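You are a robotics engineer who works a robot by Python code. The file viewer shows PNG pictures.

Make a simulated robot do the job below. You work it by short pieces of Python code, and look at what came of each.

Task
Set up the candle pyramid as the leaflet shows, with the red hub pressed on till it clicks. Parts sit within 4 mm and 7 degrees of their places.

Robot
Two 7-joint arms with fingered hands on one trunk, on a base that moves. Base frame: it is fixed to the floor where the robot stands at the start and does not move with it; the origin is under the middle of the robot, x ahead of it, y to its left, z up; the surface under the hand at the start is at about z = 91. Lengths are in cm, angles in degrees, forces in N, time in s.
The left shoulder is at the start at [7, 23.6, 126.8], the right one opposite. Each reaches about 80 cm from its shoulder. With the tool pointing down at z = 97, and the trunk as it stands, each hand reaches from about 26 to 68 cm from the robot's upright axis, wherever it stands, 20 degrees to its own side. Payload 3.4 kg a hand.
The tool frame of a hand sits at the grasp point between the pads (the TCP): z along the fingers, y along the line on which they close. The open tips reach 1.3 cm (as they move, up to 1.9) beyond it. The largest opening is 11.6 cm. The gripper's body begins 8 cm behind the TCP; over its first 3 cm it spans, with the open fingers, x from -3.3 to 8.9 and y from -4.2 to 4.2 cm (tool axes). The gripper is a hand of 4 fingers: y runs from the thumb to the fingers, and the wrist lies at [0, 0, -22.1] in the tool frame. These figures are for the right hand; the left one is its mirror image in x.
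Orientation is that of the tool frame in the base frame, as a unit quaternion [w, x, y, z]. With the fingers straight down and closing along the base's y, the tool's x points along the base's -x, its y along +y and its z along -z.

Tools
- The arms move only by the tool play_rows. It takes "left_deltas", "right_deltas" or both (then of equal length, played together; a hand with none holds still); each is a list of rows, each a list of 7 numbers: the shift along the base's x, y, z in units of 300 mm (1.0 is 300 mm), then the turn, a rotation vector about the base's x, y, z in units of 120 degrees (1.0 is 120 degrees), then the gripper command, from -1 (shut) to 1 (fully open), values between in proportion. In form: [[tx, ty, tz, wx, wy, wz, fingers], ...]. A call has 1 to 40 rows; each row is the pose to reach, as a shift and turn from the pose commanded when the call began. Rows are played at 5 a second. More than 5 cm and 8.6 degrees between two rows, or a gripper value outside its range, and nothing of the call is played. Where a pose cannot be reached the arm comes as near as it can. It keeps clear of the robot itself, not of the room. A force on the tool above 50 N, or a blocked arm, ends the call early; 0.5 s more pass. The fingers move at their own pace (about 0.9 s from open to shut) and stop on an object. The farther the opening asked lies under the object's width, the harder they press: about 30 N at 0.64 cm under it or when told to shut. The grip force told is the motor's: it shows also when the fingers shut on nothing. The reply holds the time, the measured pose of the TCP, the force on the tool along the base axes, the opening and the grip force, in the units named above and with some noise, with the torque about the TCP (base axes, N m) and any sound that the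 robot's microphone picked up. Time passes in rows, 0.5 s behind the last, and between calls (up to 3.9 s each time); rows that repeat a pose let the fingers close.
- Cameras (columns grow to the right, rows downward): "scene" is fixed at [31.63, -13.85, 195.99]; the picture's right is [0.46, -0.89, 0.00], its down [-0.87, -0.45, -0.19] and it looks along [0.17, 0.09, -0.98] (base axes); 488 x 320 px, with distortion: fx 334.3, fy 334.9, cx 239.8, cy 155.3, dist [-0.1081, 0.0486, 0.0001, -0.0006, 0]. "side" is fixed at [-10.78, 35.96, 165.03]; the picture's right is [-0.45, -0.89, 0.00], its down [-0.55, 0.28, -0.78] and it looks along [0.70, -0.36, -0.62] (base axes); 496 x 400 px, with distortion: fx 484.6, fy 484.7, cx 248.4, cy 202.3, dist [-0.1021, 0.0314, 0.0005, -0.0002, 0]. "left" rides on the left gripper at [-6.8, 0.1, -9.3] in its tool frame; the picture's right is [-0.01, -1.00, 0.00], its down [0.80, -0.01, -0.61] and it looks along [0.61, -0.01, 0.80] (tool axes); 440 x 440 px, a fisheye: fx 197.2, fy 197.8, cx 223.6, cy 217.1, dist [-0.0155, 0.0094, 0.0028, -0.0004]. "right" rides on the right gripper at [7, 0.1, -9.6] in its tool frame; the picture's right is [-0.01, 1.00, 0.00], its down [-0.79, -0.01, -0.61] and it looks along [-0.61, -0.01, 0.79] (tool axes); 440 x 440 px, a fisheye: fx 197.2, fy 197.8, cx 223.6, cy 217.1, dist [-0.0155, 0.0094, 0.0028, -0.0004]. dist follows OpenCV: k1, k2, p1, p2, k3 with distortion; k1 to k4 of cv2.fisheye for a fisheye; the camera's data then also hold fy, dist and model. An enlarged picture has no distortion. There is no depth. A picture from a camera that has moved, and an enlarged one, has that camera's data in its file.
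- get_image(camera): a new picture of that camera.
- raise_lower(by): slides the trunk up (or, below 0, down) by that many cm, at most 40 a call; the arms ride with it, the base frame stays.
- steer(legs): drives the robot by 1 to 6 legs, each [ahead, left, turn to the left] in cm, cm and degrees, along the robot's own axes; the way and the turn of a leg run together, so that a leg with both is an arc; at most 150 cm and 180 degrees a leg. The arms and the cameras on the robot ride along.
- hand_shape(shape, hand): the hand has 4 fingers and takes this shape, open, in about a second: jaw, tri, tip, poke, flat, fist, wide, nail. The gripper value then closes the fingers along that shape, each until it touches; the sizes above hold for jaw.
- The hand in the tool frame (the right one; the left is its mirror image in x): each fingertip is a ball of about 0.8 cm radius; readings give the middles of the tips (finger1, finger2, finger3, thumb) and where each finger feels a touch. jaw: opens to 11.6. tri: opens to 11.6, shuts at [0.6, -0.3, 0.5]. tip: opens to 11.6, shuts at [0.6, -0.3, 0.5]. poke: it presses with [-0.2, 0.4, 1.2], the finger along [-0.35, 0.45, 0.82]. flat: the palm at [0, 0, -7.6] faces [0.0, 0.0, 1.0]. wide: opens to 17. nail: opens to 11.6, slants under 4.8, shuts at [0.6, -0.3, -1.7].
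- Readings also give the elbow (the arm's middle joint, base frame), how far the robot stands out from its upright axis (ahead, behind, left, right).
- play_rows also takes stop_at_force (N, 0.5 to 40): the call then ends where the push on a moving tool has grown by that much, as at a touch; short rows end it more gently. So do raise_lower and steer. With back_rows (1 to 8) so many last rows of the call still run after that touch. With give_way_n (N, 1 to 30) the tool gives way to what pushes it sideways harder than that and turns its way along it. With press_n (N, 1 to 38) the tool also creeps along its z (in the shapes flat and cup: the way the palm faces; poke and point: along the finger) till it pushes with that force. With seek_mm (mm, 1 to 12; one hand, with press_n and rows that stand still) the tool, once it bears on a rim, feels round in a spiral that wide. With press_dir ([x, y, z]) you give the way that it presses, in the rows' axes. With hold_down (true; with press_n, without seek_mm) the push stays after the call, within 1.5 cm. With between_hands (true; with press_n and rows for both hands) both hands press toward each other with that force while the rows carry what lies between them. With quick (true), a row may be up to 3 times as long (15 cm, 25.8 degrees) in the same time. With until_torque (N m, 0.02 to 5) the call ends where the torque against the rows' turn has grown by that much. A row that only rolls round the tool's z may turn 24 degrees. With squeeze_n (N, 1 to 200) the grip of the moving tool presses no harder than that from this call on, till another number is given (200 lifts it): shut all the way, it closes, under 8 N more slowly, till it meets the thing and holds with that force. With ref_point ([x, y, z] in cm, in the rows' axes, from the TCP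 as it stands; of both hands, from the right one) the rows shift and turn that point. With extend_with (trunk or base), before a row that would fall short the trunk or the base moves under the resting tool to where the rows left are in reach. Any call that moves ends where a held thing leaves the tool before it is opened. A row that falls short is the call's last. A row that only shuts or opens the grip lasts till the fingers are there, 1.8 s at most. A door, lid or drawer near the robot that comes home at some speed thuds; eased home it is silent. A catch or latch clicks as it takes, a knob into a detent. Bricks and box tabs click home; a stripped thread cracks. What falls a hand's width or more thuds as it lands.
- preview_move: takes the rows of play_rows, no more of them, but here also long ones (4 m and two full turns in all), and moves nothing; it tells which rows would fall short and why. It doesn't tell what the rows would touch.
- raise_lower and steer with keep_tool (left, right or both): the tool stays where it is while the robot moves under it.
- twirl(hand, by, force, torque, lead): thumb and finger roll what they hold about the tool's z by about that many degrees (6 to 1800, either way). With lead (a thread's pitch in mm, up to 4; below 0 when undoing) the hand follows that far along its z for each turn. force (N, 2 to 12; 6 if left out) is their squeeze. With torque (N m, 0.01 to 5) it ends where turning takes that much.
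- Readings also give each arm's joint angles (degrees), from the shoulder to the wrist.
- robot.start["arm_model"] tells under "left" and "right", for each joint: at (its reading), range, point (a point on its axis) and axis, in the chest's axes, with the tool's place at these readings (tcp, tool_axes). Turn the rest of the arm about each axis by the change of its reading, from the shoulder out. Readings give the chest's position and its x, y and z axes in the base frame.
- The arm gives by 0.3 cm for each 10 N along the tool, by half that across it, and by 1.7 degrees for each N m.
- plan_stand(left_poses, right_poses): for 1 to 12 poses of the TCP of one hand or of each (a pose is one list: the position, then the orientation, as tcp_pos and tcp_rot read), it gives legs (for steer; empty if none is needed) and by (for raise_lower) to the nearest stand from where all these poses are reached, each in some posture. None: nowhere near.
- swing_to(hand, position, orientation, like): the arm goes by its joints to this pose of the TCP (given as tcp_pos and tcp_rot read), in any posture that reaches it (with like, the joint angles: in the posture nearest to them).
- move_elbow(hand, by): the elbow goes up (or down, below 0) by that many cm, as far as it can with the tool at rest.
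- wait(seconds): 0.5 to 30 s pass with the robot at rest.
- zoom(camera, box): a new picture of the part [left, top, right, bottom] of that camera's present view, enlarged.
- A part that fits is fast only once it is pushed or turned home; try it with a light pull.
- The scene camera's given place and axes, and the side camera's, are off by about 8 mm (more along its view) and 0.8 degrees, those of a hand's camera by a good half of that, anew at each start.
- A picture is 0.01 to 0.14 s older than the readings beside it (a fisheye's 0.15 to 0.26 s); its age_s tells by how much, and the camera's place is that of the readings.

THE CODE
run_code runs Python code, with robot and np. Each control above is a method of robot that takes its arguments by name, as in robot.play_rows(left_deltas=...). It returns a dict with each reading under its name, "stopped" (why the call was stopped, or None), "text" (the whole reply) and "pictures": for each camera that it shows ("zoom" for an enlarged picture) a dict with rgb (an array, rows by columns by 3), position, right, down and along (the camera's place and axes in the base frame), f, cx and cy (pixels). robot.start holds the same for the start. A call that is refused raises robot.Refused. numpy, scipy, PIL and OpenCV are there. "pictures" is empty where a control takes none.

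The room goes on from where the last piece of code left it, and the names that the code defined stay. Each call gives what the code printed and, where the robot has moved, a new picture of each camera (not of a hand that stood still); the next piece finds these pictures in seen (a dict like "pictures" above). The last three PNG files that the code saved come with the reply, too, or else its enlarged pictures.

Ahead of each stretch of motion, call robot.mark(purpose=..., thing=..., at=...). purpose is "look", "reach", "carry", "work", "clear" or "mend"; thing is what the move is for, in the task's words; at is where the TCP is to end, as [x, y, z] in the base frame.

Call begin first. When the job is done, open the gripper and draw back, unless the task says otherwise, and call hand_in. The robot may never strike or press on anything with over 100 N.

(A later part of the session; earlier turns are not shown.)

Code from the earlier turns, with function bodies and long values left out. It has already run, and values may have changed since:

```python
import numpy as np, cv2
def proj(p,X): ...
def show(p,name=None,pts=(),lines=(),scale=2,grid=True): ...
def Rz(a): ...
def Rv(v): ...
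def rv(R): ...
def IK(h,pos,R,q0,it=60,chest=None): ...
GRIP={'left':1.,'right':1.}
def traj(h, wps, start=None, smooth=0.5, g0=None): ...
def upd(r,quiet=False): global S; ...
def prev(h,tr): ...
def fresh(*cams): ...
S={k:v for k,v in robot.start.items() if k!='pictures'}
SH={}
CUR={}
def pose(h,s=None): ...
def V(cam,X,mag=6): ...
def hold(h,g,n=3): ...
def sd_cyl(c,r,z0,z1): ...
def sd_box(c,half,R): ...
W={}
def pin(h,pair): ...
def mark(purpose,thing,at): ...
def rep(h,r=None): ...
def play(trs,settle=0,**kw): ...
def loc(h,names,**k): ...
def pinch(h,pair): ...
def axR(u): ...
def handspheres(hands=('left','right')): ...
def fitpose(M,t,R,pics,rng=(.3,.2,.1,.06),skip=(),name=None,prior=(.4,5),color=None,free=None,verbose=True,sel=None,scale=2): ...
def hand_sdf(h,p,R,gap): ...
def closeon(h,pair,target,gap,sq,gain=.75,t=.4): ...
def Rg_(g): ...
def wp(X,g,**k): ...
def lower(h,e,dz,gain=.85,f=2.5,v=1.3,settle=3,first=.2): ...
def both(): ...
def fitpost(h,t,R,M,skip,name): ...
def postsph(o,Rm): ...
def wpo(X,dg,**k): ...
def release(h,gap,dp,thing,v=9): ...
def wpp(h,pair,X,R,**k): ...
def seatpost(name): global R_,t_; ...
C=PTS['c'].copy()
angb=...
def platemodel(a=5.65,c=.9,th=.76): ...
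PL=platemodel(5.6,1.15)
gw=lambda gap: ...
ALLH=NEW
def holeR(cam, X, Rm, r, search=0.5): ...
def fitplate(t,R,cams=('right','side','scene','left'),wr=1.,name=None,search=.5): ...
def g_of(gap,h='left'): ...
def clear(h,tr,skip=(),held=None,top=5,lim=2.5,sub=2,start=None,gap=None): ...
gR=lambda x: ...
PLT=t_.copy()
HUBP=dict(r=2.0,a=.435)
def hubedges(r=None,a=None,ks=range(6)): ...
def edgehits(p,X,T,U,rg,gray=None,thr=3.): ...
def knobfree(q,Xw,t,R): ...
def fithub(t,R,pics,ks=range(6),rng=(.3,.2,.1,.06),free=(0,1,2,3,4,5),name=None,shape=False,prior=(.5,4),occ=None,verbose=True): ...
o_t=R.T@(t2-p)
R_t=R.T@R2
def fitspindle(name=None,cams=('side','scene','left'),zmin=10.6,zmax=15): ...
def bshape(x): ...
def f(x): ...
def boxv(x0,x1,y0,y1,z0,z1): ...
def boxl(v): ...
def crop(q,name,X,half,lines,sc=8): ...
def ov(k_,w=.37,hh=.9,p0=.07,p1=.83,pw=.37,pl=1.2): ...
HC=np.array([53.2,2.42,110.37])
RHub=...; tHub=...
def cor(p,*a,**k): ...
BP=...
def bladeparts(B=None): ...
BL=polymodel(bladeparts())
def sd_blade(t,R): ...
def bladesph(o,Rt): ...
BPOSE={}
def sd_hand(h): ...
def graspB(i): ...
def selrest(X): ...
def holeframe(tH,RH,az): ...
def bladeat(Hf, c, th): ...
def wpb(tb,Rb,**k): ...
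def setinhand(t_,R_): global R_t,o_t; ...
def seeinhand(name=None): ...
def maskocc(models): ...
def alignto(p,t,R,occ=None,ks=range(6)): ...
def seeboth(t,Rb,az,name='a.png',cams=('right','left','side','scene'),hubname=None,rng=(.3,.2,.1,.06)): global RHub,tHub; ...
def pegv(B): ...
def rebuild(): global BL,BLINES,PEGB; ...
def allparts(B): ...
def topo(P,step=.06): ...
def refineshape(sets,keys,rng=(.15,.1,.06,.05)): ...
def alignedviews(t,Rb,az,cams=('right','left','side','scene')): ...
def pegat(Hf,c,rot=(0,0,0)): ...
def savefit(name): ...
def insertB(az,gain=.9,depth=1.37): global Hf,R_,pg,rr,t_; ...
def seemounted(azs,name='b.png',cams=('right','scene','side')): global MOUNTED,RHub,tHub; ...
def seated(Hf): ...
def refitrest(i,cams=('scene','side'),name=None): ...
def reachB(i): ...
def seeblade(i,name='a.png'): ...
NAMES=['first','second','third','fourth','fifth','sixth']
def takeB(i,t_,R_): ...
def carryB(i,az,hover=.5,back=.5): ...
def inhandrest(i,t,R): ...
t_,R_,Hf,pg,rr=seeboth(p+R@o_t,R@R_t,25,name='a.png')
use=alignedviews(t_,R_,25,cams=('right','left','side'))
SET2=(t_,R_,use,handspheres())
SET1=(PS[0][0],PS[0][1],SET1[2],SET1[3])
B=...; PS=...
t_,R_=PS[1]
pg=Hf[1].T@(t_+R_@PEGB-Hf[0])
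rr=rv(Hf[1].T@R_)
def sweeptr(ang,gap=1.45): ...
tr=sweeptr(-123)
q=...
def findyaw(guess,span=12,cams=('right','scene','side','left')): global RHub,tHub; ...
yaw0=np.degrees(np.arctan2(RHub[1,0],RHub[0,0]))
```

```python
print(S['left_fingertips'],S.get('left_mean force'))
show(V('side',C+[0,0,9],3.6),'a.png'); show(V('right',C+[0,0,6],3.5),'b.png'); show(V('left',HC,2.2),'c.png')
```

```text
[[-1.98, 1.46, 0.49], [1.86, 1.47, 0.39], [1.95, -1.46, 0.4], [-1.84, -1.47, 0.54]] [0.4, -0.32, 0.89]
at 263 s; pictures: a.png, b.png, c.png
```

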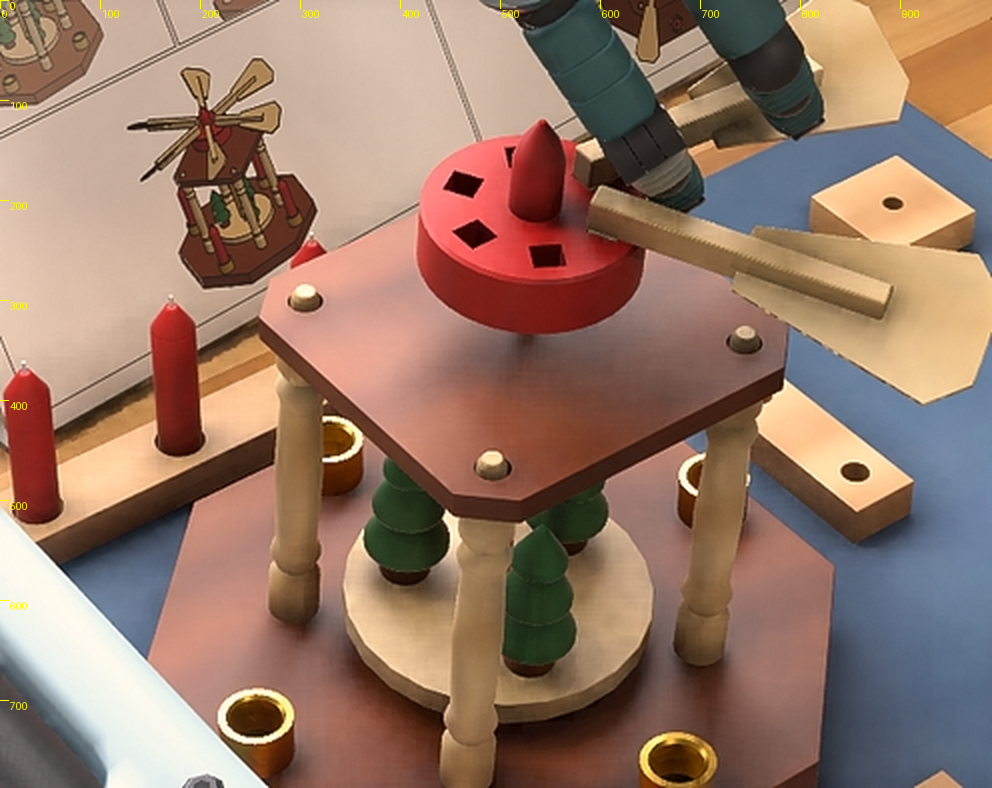

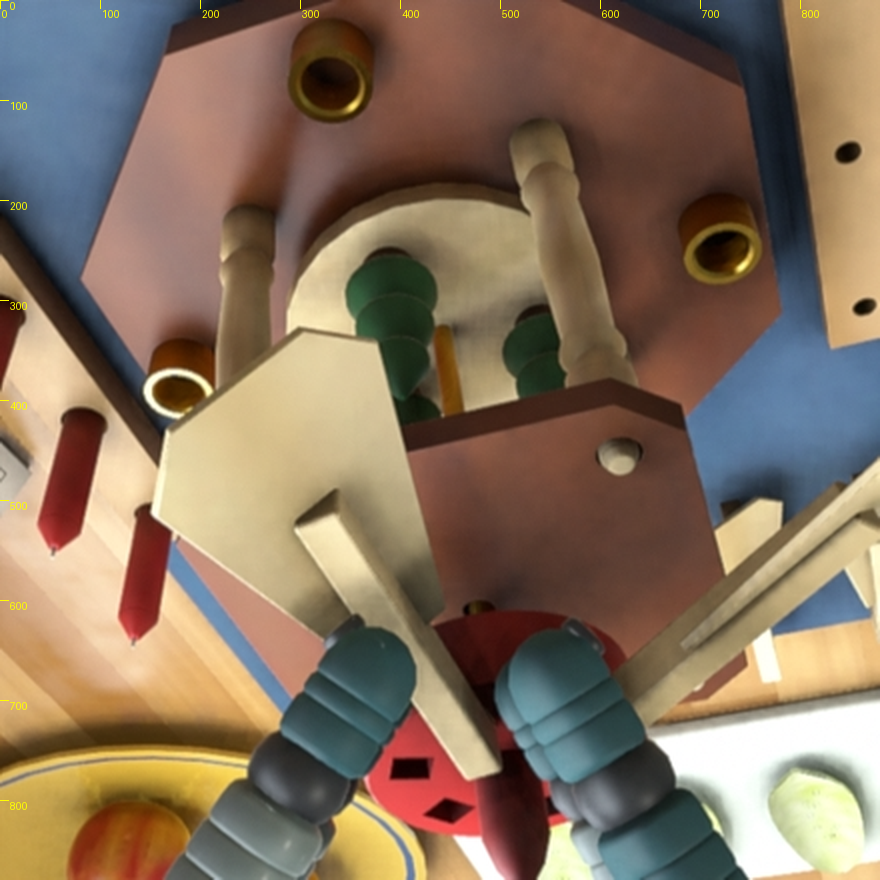

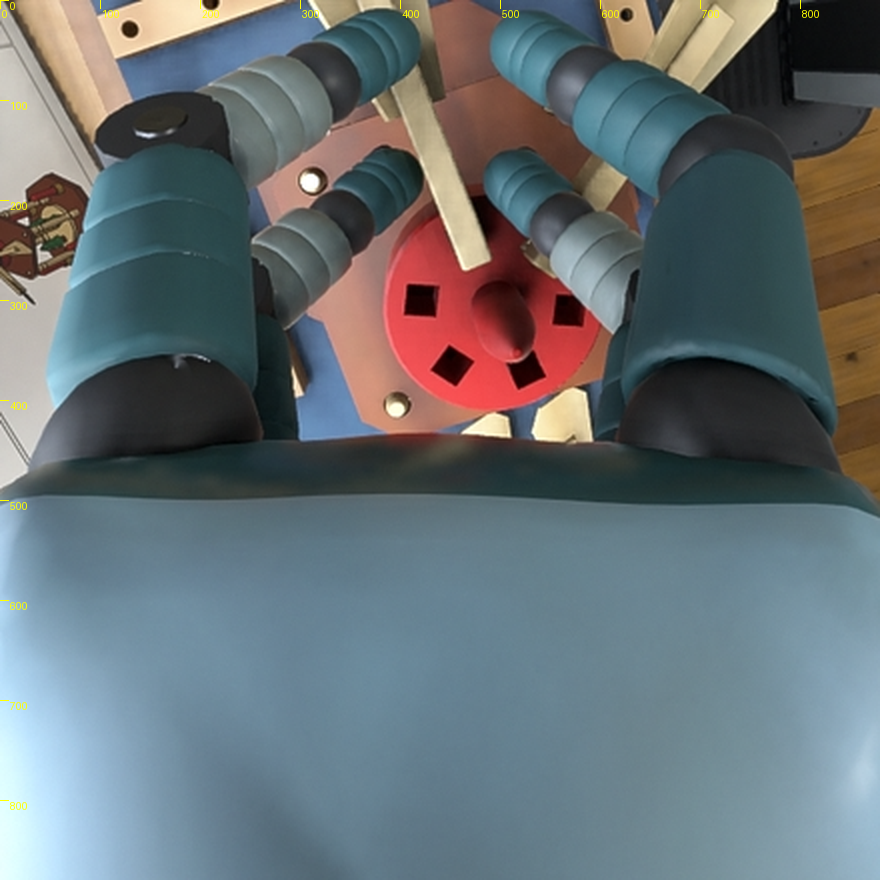

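```python
MOUNTED=[(Rz(a)@(np.array([HUBP['r'],0,0])+[-.416,0,1.05]),Rz(a)@Rv([0,3,0])) for a in(-60,0)]
def findhub(t,yaw,span=14,dxy=1.5,cams=('side','left','right','scene'),step=.25):
    global tHub,RHub
    pics=[V(cm,t+[0,0,.3],6 if cm!='left' else 3) for cm in cams]; Q=[cor(p) for p in pics]
    G=[cv2.GaussianBlur(cv2.cvtColor(p['rgb'].astype(np.float32)/255,cv2.COLOR_RGB2Lab),(0,0),1.5) for p in pics]
    cen=np.array([Rz(60*k)@[2.,0,0] for k in range(6)]); ring=np.array([[Rz(60*k)@([2.,0,0]+Rz(90*j)@[.62,0,0]) for j in range(4)] for k in range(6)]).reshape(-1,3); best=[]
    for y in np.arange(yaw-span,yaw+span+.1,3.):
        for dx in np.arange(-dxy,dxy+.01,step):
            for dy in np.arange(-dxy,dxy+.01,step):
                tt=t+[dx,dy,0]; R=axR(tt-(C-[0,0,.5]))@Rz(y); P=np.vstack([cen,ring])@R.T+tt; s=0
                for q,g in zip(Q,G):
                    uv=np.round(proj(q,P)).astype(int); uv=np.clip(uv,0,[g.shape[1]-1,g.shape[0]-1]); I=g[uv[:,1],uv[:,0]]
                    o=I[6:].reshape(6,4,3); s+=(np.clip(o[...,0].min(1)-I[:6,0],0,25)*(o[...,1].min(1)>20)).sum()
                best.append((s,y,dx,dy))
    s,y,dx,dy=max(best); tHub=t+[dx,dy,0]; RHub=axR(tHub-(C-[0,0,.5]))@Rz(y); print('coarse',s,y,tHub)
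    occ=maskocc([(BL,tHub+RHub@a,RHub@b) for a,b in MOUNTED]); tHub,RHub=fithub(tHub,RHub,pics,occ=occ,prior=(.3,2),name='h.png'); savefit('h.png')
findhub(HC,-80)
def seeframe(name='c.png'):
    d=(tHub-HC)*[.73,.73,0]; t=PLT+d
    pics=[V('side',t,5),V('scene',t,6),V('right',t,3.5)]
    t_,R_=fitpose(PL,t,Rz(angb),pics,name=name,rng=(.4,.3,.2,.1,.06),skip=['spindle','plate','Pnl','Pnr','Pfl','Pfr']); print('plate off',t_-[C[0],C[1],106.15],rv(R_@Rz(-angb))); 
    if name: savefit(name)
seeframe(); seemounted([0,1])
```

```text
coarse 219.34735 -76.0 [ 51.95   1.92 110.37]
hub [ 51.886   1.846 110.479] axis [-0.051 -0.027  0.998] yaw -74.04 r,a 1.997 0.425 n [23, 68, 48, 0] med [0.011, 0.008, 0.009, None]
fit [ 52.381   2.017 106.251] axis [ 0.012 -0.005  1.   ] tilt 0.7 n [223, 152, 111] med [0.01, 0.023, 0.022]
plate off [-0.861 -0.388  0.101] [ 0.275  0.669 -1.057]
hub [ 51.939   2.018 110.524] axis [-0.062 -0.034  0.997] yaw -78.41 r,a 1.997 0.425 n [35, 0, 81] med [0.036, None, 0.005]
blade 0 az -138.4 top end in hole frame [-0.423  0.023  0.963] rot [5.478 3.772 0.595]
blade 1 az -78.2 top end in hole frame [-0.395  0.185  0.623] rot [10.03  -0.783 -2.262]
at 263 s; pictures: h.png, c.png, b.png
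```

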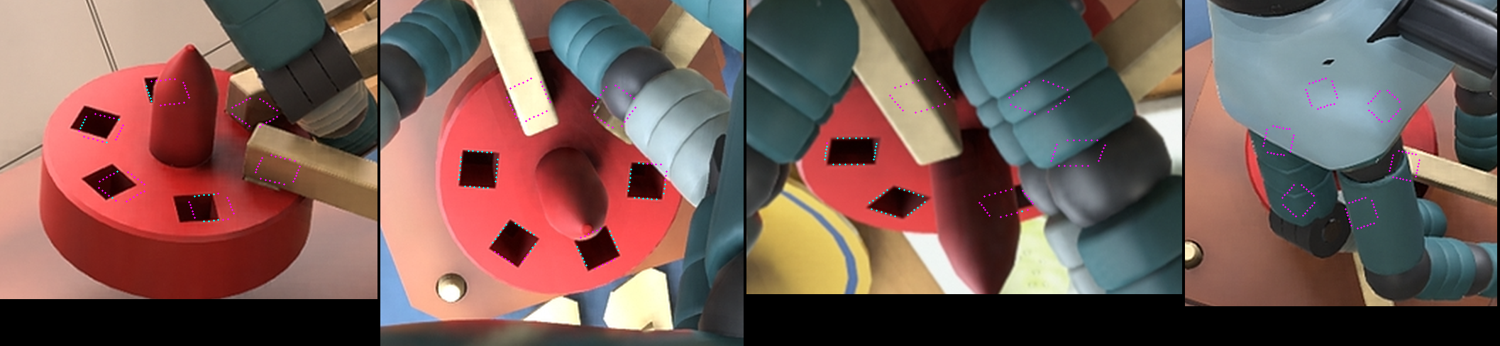

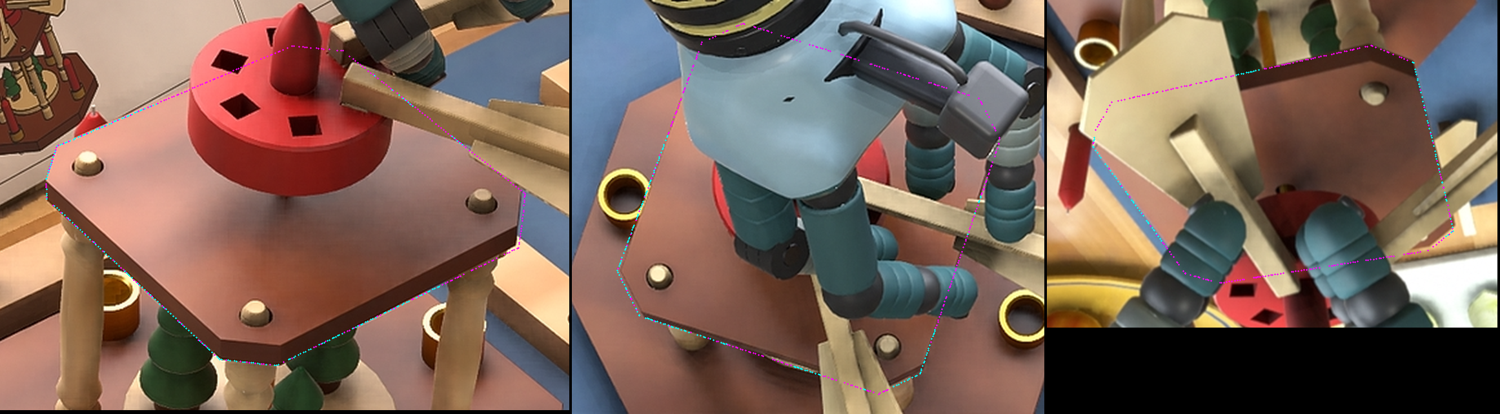

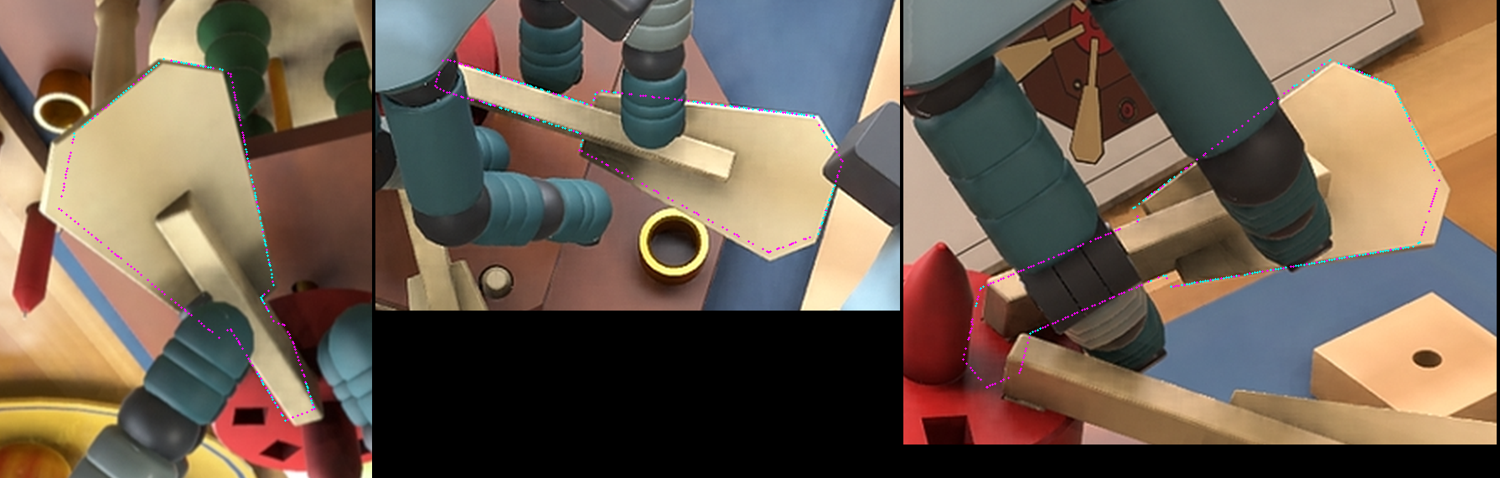

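```python
pics=[V(cm,tHub+[0,0,.3],6 if cm!='left' else 3) for cm in('side','left','right')]
MOUNTED=[(Rz(a)@(np.array([HUBP['r'],0,0])+[-.416,0,1.05]),Rz(a)@Rv([0,3,0])) for a in(-60,0)]
t0=np.array([51.95,1.9,110.4]); R0h=axR([-.075,-.035,1])@Rz(-77)
occ=maskocc([(BL,t0+R0h@a,R0h@b) for a,b in MOUNTED])
for p_ in pics: fithub(t0,R0h,[p_],occ=occ,rng=(.3,.3,.2,.2,.1,.06),prior=(.3,3))
tHub,RHub=fithub(t0,R0h,pics,occ=occ,rng=(.3,.3,.2,.2,.1,.06),prior=(.3,3),name='h.png'); savefit('h.png')
print(pose('left')[0], SH[CUR['left']]['p0'], S['chest position'])
```

```text
hub [ 52.03    1.974 110.455] axis [-0.067 -0.029  0.997] yaw -78.20 r,a 1.997 0.425 n [79] med [0.004]
hub [ 51.879   1.876 110.41 ] axis [-0.084 -0.027  0.996] yaw -74.69 r,a 1.997 0.425 n [68] med [0.006]
hub [ 51.948   2.479 110.093] axis [-0.07  -0.046  0.996] yaw -73.99 r,a 1.997 0.425 n [49] med [0.003]
hub [ 51.924   2.02  110.499] axis [-0.056 -0.052  0.997] yaw -78.51 r,a 1.997 0.425 n [79, 38, 37] med [0.007, 0.018, 0.022]
[ 52.286  -3.072 112.184] [ 52.311  -3.075 112.159] [0.46, -0.09, 127.28]
at 263 s; pictures: h.png
```

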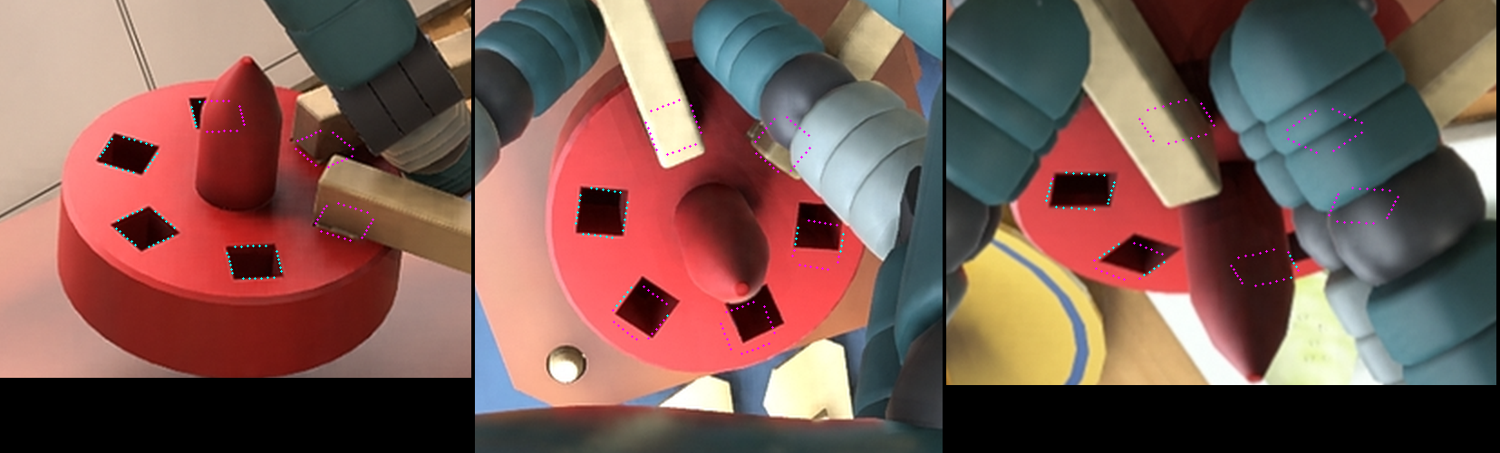

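```python
print([ (p_['cam'],p_.get('age_s')) for p_ in pics])
r=upd(robot.wait(seconds=1.0)); rep('left'); fresh()
pics=[V(cm,tHub+[0,0,.3],6 if cm!='left' else 3) for cm in('side','left','right')]
findhub(HC+[-1,-.5,0],-84,span=15,dxy=1.0,cams=('side','left','right'))
for p_ in pics: fithub(tHub,RHub,[p_],occ=maskocc([(BL,tHub+RHub@a,RHub@b) for a,b in MOUNTED]),rng=(.3,.2,.1,.06),prior=(.3,3))
show(V('side',C+[0,0,9],3.6),'a.png'); show(V('left',HC,2.2),'c.png')
```

```text
[('side', 0.079), ('left', 0.187), ('right', 0.178)]
t 263.8 left stopped:  | pos [52.3, -3.03, 112.16] F [0.14, -0.42, 0.03] T [0.02, 0.0, 0.01] gap 1.45 grip 0.0
  q [91.6, 19.4, -84.3, 73.0, -68.9, 76.8, -136.5] elbow [33.88, 29.95, 128.43] chest z 127.28
coarse 217.14441 -81.0 [ 51.95   1.92 110.37]
hub [ 52.118   1.913 110.416] axis [-0.07  -0.023  0.997] yaw -78.33 r,a 1.997 0.425 n [79, 78, 47] med [0.008, 0.009, 0.009]
hub [ 52.081   1.921 110.427] axis [-0.066 -0.03   0.997] yaw -78.38 r,a 1.997 0.425 n [79] med [0.003]
hub [ 52.133   1.936 110.389] axis [-0.063 -0.024  0.998] yaw -78.34 r,a 1.997 0.425 n [77] med [0.005]
hub [ 52.14    2.05  110.326] axis [-0.068 -0.03   0.997] yaw -77.91 r,a 1.997 0.425 n [47] med [0.004]
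at 264 s; pictures: scene, side, h.png, a.png, c.png
```

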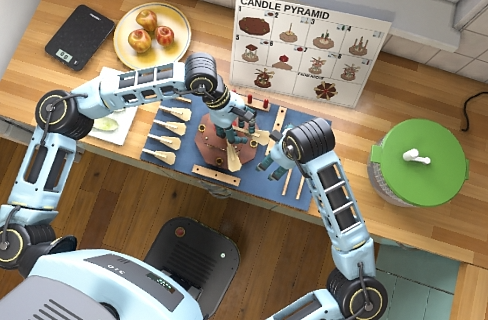

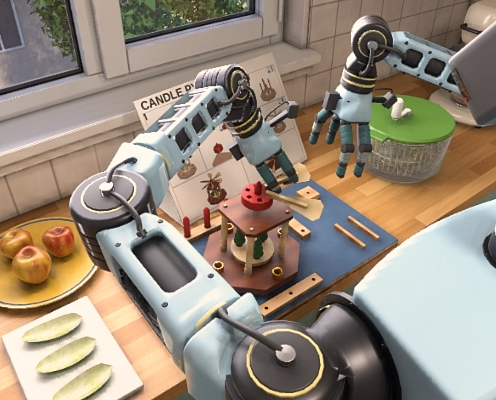

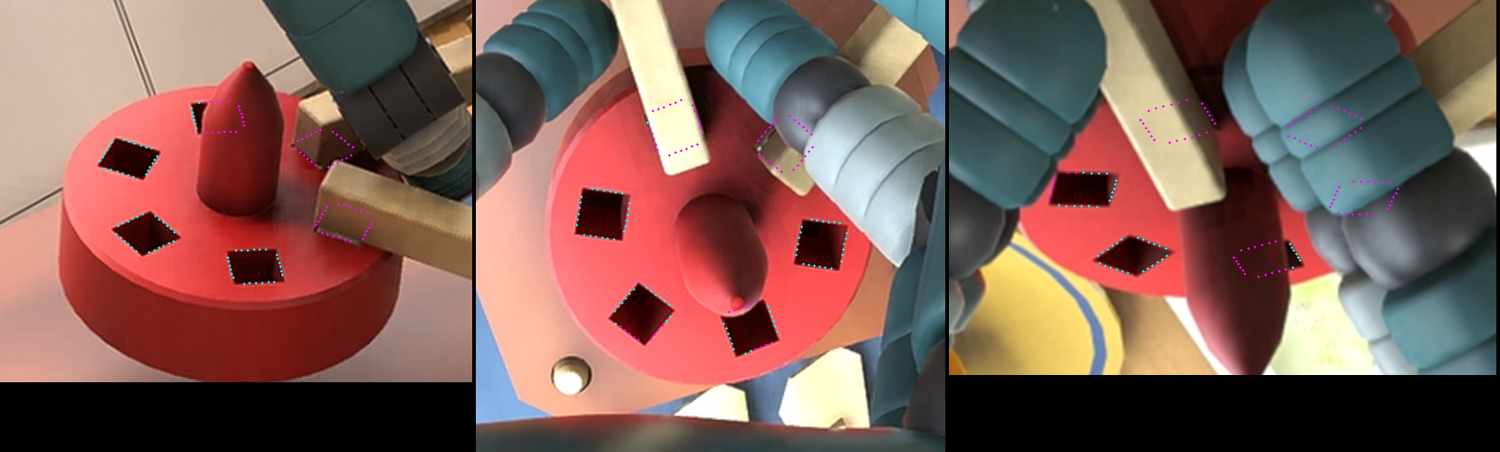

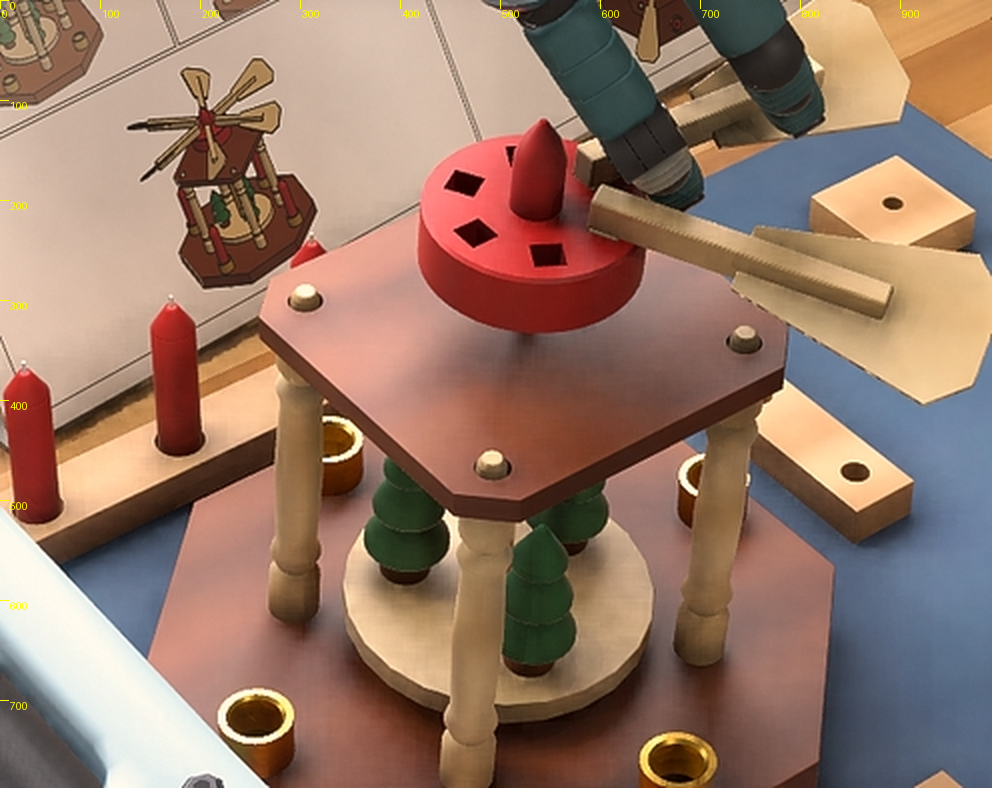

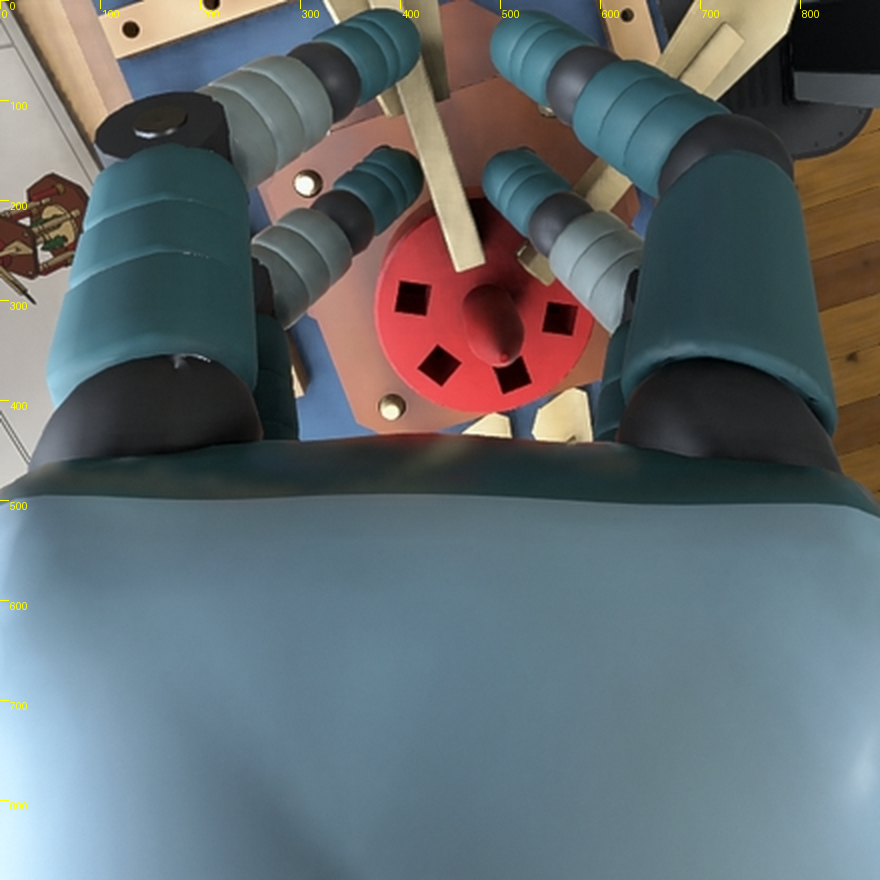

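```python
def updW():
    for j,(a,b) in enumerate(MOUNTED): W['M%d'%j]=sd_blade(tHub+RHub@a,RHub@b)
    def cyl(r,z0,z1,t=tHub.copy(),R=RHub.copy()):
        f=sd_cyl([0,0],r,z0,z1); return lambda P:f((P-t)@R)
    W['hub']=cyl(3.0,-1.75,0); W['knob']=cyl(.69,0,2.8)
    W['plate']=sd_box(list((C+(tHub-C)*.74)[:2])+[105.77],[5.6,5.6,.4],Rz(angb))
W.pop('spindle',None)
tk,Rk=tHub.copy(),RHub.copy(); seemounted([0,1]); tHub,RHub=tk,Rk; updW()
p,R=pose('left'); y=R[:,1]
tr=traj('left',[dict(p=p+y*.35+[0,0,.35],t=.4),dict(p=p+y*.35+[0,0,4.3],v=8)],smooth=.3)
tr+= []
clear('left',hold('left',GRIP['left'],1),top=6); clear('left',tr[1:],start=tr[0][:2],top=6)
```

```text
hub [ 52.111   1.906 110.416] axis [-0.068 -0.024  0.997] yaw -78.42 r,a 1.997 0.425 n [47, 0, 79] med [0.005, None, 0.003]
blade 0 az -138.3 top end in hole frame [-0.385 -0.105  1.06 ] rot [ 4.331  3.543 -0.056]
blade 1 az -78.2 top end in hole frame [-0.43   0.012  0.997] rot [-0.571  1.652 -2.58 ]
clearance (1 rows): B/hub -0.0@0, B/M1 -0.0@0, B/M0 0.0@0, A/M1 0.6@0, B/knob 1.4@0
clearance (5 rows): B/hub 0.1@0, B/M1 0.1@0, B/M0 0.2@0, A/M1 0.7@0, B/knob 1.2@1
at 264 s; pictures: b.png
```

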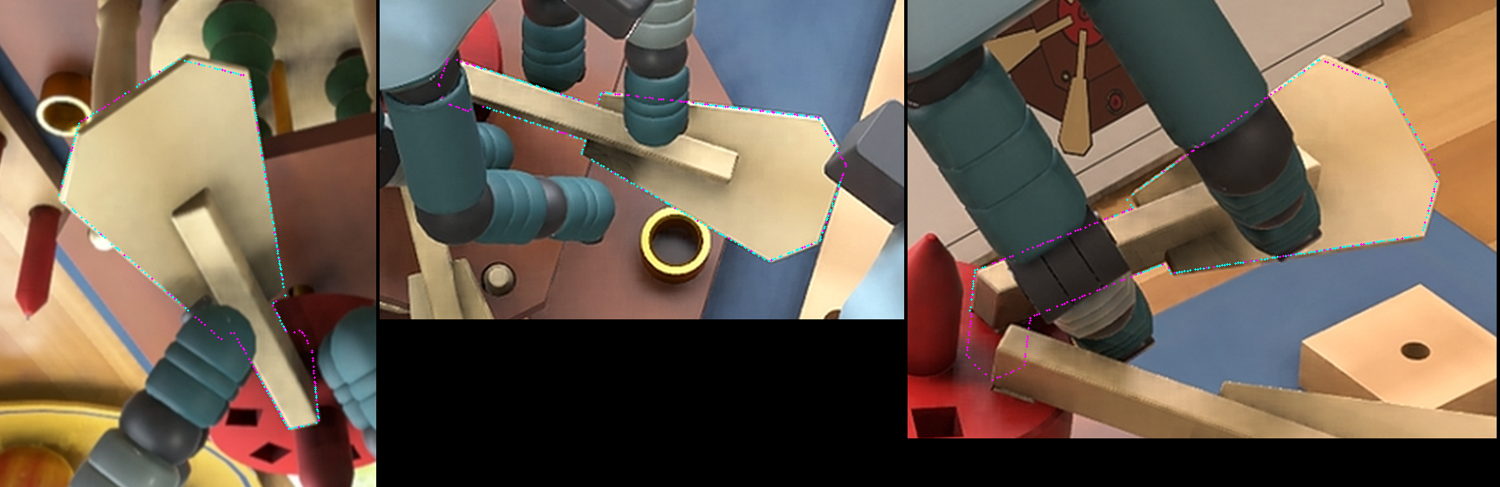

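```python
mark('clear','second blade',tr[-1][0]); r=play({'left':tr},settle=3); both()
findhub(HC+[-.6,-.5,0],-80,span=15,dxy=1.25,cams=('side','left','right'))
seeframe(None); seemounted([0,1],None); updW()
show(V('side',C+[0,0,9],3.6),'a.png')
```

```text
t 265.7 left stopped:  | pos [52.8, -3.27, 116.5] F [-0.03, 0.22, 0.35] T [-0.01, -0.01, -0.01] gap 1.45 grip 0.1
  q [95.4, 17.5, -81.9, 69.1, -67.0, 81.6, -136.2] elbow [33.7, 29.22, 130.1] chest z 127.28
  est [ 52.689  -3.138 116.488] est-aim [ 0.057 -0.011  0.012] rot err [ 0.017 -0.079  0.   ]
pnp right 8 [ 0.005 -0.031  0.081  0.007  0.053  0.002] max res 0.3
  located [ 50.879 -13.879 115.242] -aim [-0.025  0.04  -0.028] [ 0.21  -0.134 -0.249]
pnp left 4 [ 0.001  0.011  0.064 -0.017 -0.026  0.045] max res 0.8
  located [ 52.691  -3.127 116.553] -aim [ 0.059 -0.     0.077] [ 0.    -0.105  0.046]
coarse 239.51147 -77.0 [ 53.1    2.42 110.37]
hub [ 53.215   2.359 110.387] axis [-0.003  0.006  1.   ] yaw -78.70 r,a 1.997 0.425 n [73, 96, 65] med [0.005, 0.004, 0.009]
fit [ 53.166   2.367 106.156] axis [ 0.003 -0.     1.   ] tilt 0.2 n [287, 178, 153] med [0.009, 0.01, 0.012]
plate off [-0.077 -0.038  0.006] [0.006 0.151 0.014]
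hub [ 53.211   2.36  110.391] axis [-0.     0.004  1.   ] yaw -78.56 r,a 1.997 0.425 n [66, 0, 73] med [0.006, None, 0.004]
blade 0 az -138.5 top end in hole frame [-0.383 -0.107  1.065] rot [ 4.773  3.76  -0.153]
blade 1 az -81.2 top end in hole frame [-0.475 -0.     1.009] rot [ 0.301  3.192 -0.283]
at 266 s; pictures: scene, left, side, h.png, a.png
```

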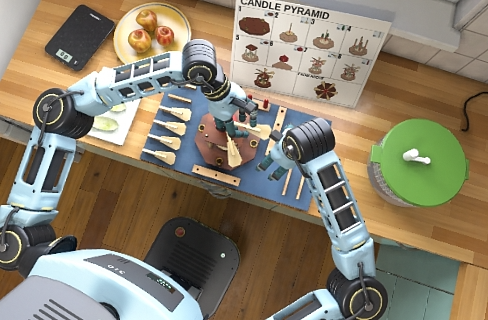

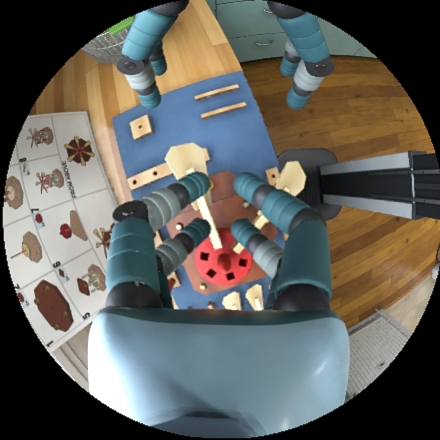

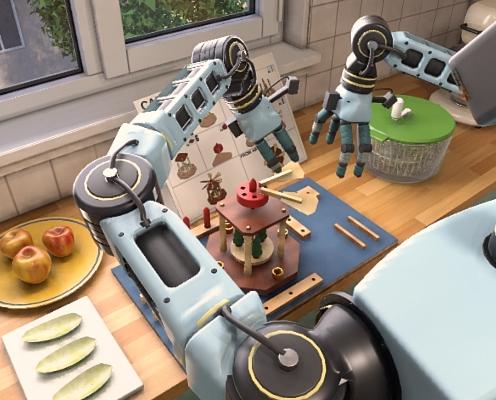

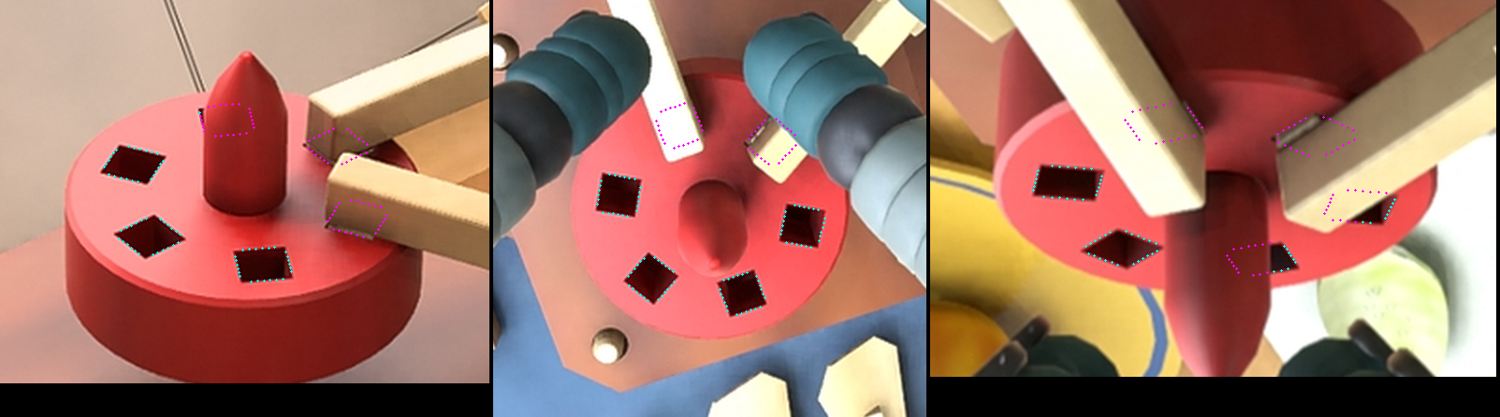

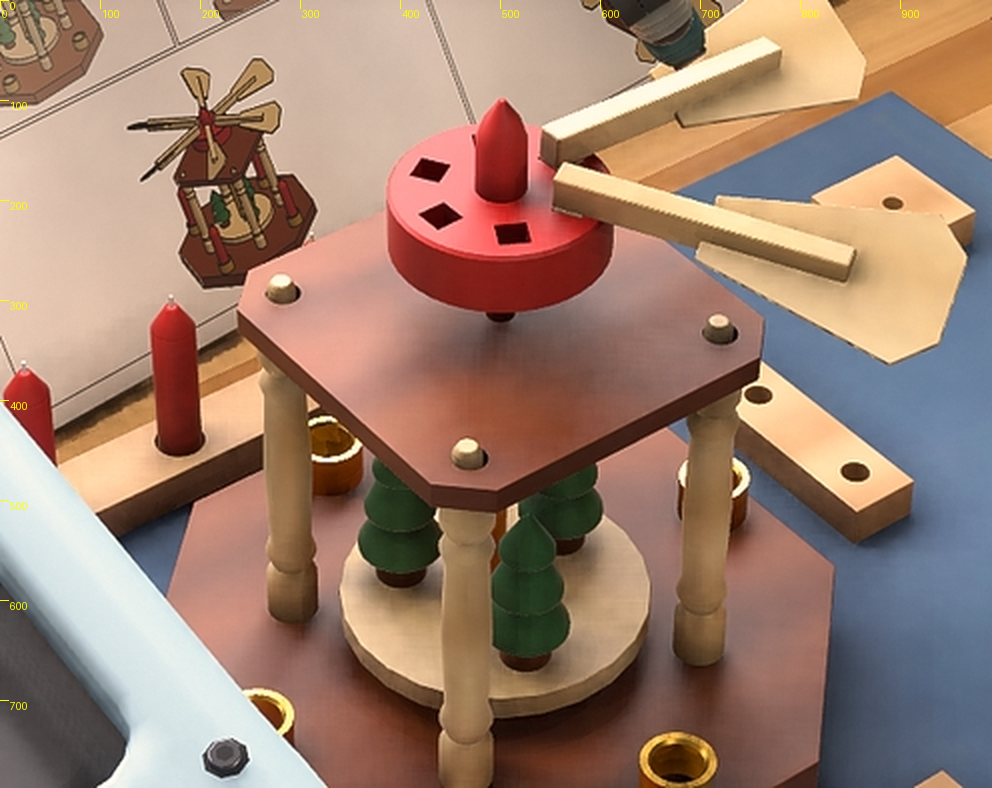

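```python
def reachB(i):
    X,Rg=graspB(i); p,R=pose('left'); pe=X-Rg@pin('left','B'); dr=rv(Rg@R.T); Rm=lambda s:Rv(dr*s)@R
    p1=p+(pe-p)*.7; p1[2]=p[2]+.3; g=g_of(2)
    tr=traj('left',[dict(p=p1,R=Rm(.65),g=g,v=17,w=42),dict(p=pe+[0,.3,8],R=Rg,v=17,w=42),dict(p=pe+[0,0,3],v=13),dict(p=pe+[0,0,1.7],v=4)],smooth=.6)
    clear('left',tr,top=7); return tr
i=2; tr=reachB(i); pr_=prev('left',tr)
```

```text
clearance (17 rows): B/B2 1.1@16, B/knob 1.4@2, A/B2 1.9@16, B/B3 1.9@16, A/B3 2.3@16
17 rows; every row is in reach
at 266 s; pictures: scene, side
```

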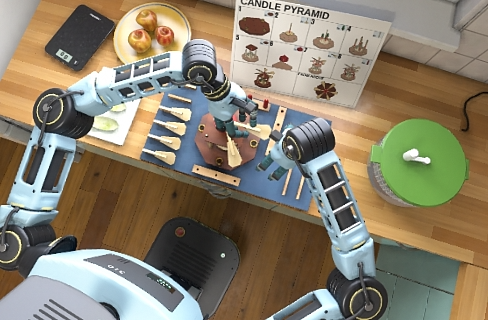

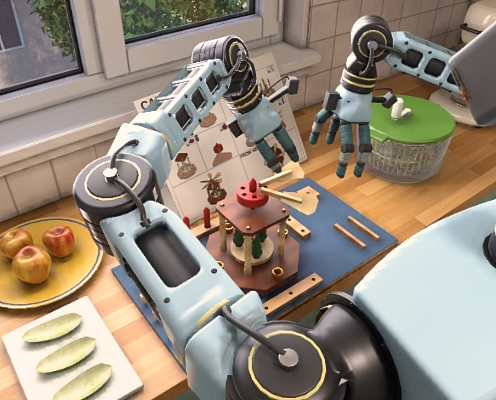

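```python
def fetchB(i):
    global t_,R_
    tr=reachB(i); mark('reach',NAMES[i]+' blade',tr[-1][0]-[0,0,1.7]); r=play({'left':tr},settle=3); loc('left',ALLH)
    t_,R_=seeblade(i,'b.png'); d=R_.T@(pinch('left','B')-t_)
    if abs(d[0]-2.7)>.3 or abs(d[1])>.25 or np.linalg.norm((t_-BPOSE[i][0])[:2])>.25: print('not as expected'); return False
    t_,R_=takeB(i,t_,R_); t_,R_=inhandrest(i,t_,R_); return True
ok=fetchB(2)
seemounted([0,1],'c.png'); updW()
if ok: tr,Hf=carryB(2,-18); pr_=prev('left',tr)
```

```text
clearance (17 rows): B/B2 1.1@16, B/knob 1.4@2, A/B2 1.9@16, B/B3 1.9@16, A/B3 2.3@16
t 270.2 left stopped:  | pos [52.44, 22.53, 97.04] F [-0.14, 0.22, 0.01] T [0.02, -0.01, 0.01] gap 1.9 grip 0.1
  q [75.7, 57.9, -88.5, 88.2, -74.5, 62.5, -146.9] elbow [23.33, 45.39, 123.15] chest z 127.14
  est [52.567 22.492 97.104] est-aim [-0.071  0.082 -0.129] rot err [-0.21  -0.036  0.018]
pnp left 2 [-0.012 -0.022  0.013 -0.011  0.022 -0.003] max res 0.4
  located [52.555 22.47  97.116] -aim [-0.083  0.061 -0.116] [-0.221 -0.014  0.015]
fit [51.966 26.504 94.578] axis [0. 0. 1.] tilt 0.0 n [318] med [0.008]
pinch in blade [ 2.618 -0.119  1.26 ] rot [-0.024 -0.22  -0.072]
t 272.7 left stopped:  | pos [52.69, 22.32, 95.41] F [0.01, 0.27, -0.14] T [0.03, 0.0, -0.02] gap 0.0 grip 7.4
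  q [75.5, 56.7, -90.9, 86.4, -73.8, 60.2, -148.4] elbow [23.76, 44.57, 122.73] chest z 127.08
  | left_touch: [-, [1.89, 0.44, 0.39], [1.85, -0.41, 0.46], -]
  est [52.679 22.422 95.503] est-aim [ 0.013  0.003 -0.035] rot err [ 0.014 -0.023 -0.004]
  tips [[-1.89, 0.71, 0.45], [1.95, 1.06, 0.45], [1.87, -1.0, 0.5], [-1.85, -0.43, 0.39]]
pnp left 2 [ 0.018 -0.018  0.005 -0.006  0.003  0.081] max res 0.2
  located [52.697 22.404 95.507] -aim [ 0.031 -0.015 -0.03 ] [ 0.007 -0.02   0.077]
fit [52.239 26.488 94.651] axis [-0.004 -0.02   1.   ] tilt 1.2 n [265] med [0.007]
pinch in blade [ 2.665 -0.009 -0.368] rot [-0.373 -1.346  5.427]
fit [52.239 26.478 94.68 ] axis [-0.032 -0.003  0.999] tilt 1.8 n [218] med [0.008]
pinch in blade [ 2.647 -0.018 -0.45 ] rot [-1.819 -0.13   5.493]
hub [ 53.23    2.382 110.348] axis [ 0.015 -0.007  1.   ] yaw -78.29 r,a 1.997 0.425 n [65, 96, 74] med [0.009, 0.01, 0.012]
blade 0 az -138.3 top end in hole frame [-0.354 -0.11   1.074] rot [ 5.186  4.003 -0.356]
blade 1 az -78.6 top end in hole frame [-0.394 -0.041  1.071] rot [ 0.55   2.576 -0.5  ]
clearance (21 rows): held/mat 0.6@0, held/B3 0.7@2, held/hub 0.7@20, held/knob 0.8@18, held/M1 1.1@20, B/mat 1.4@0, B/B3 1.5@0, B/hub 1.8@20, A/B3 1.8@0
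21 rows; every row is in reach
at 273 s; pictures: scene, left, side, b.png, a.png, c.png
```

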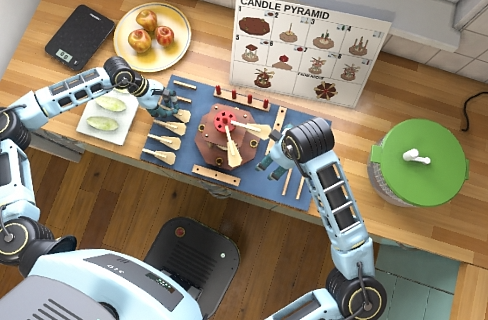

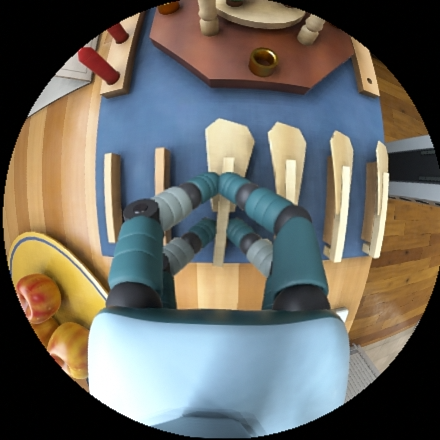

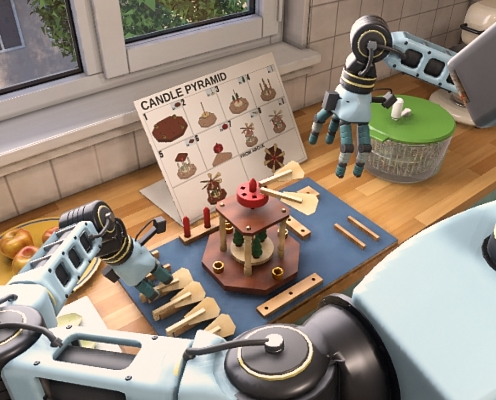

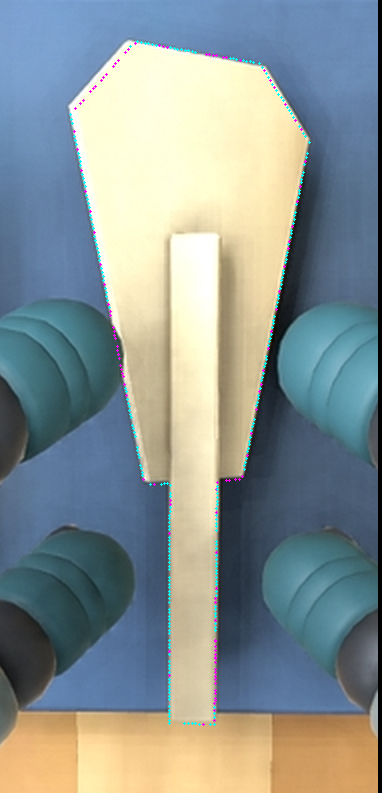

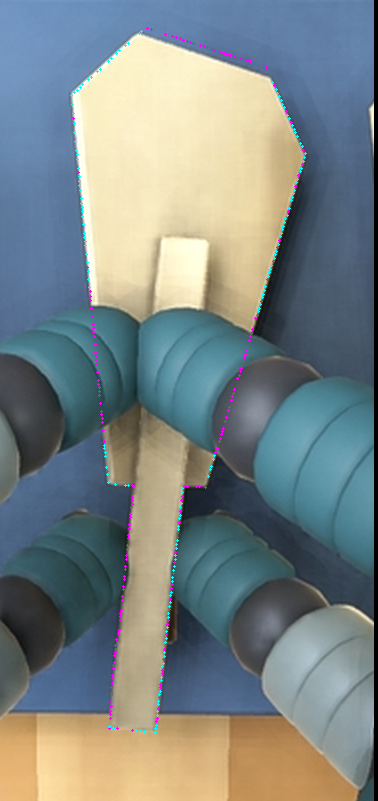

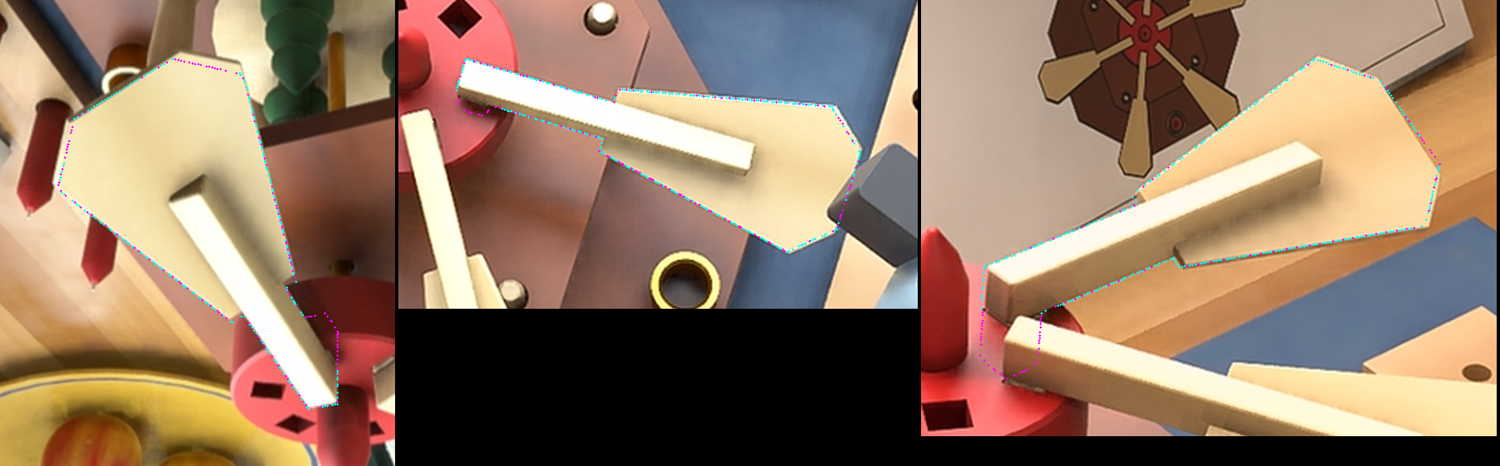

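```python
def bringB(i,az,tr):
    global t_,R_,Hf,pg,rr
    mark('carry',NAMES[i]+' blade',tr[-1][0]-[0,0,1.85]); del W['B%d'%i]
    r=play({'left':tr},settle=4); both(); p,R=pose('left')
    t_,R_,Hf,pg,rr=seeboth(p+R@o_t,R@R_t,az,name='a.png',rng=(.4,.3,.2,.1,.06)); savefit('a.png')
    show(V('right',Hf[0]+[0,0,.5],5),'b.png')
bringB(2,-18,tr)
```

```text
t 278.5 left stopped:  | pos [58.68, 0.63, 113.75] F [0.2, -0.06, -0.02] T [0.05, 0.0, -0.02] gap 0.0 grip 7.6
  q [100.6, 18.6, -92.5, 83.4, -100.4, 74.9, -35.2] elbow [33.28, 29.62, 132.19] chest z 127.45
  | left_touch: [-, [1.88, 0.41, 0.33], [1.8, -0.44, 0.51], -]
  est [ 58.686   0.689 113.819] est-aim [-0.053 -0.037 -0.042] rot err [0.028 0.051 0.102]
pnp right 8 [-0.032 -0.053  0.072 -0.052  0.057 -0.013] max res 0.5
  located [ 50.904 -13.881 115.257] -aim [ 0.     0.039 -0.013] [ 0.187 -0.071 -0.238]
pnp left 4 [ 0.001 -0.099  0.015 -0.133 -0.008  0.024] max res 0.6
  located [ 58.688   0.591 113.835] -aim [-0.051 -0.135 -0.027] [-0.105  0.043  0.125]
hub [ 53.24    2.38  110.378] axis [-0.003  0.008  1.   ] yaw -78.65 r,a 1.997 0.425 n [53, 53, 72, 8] med [0.006, 0.009, 0.015, 0.003]
fit [ 54.699   1.564 113.136] axis [0.043 0.008 0.999] tilt 2.5 n [152, 175, 82, 106, 238] med [0.009, 0.006, 0.01, 0.011, 0.009]
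peg end in hole frame [-0.009 -0.326  0.45 ] rot [-0.739  2.489  4.218] | pinch in blade [ 2.646 -0.023 -0.447]
at 278 s; pictures: scene, left, side, a.png, b.png
```

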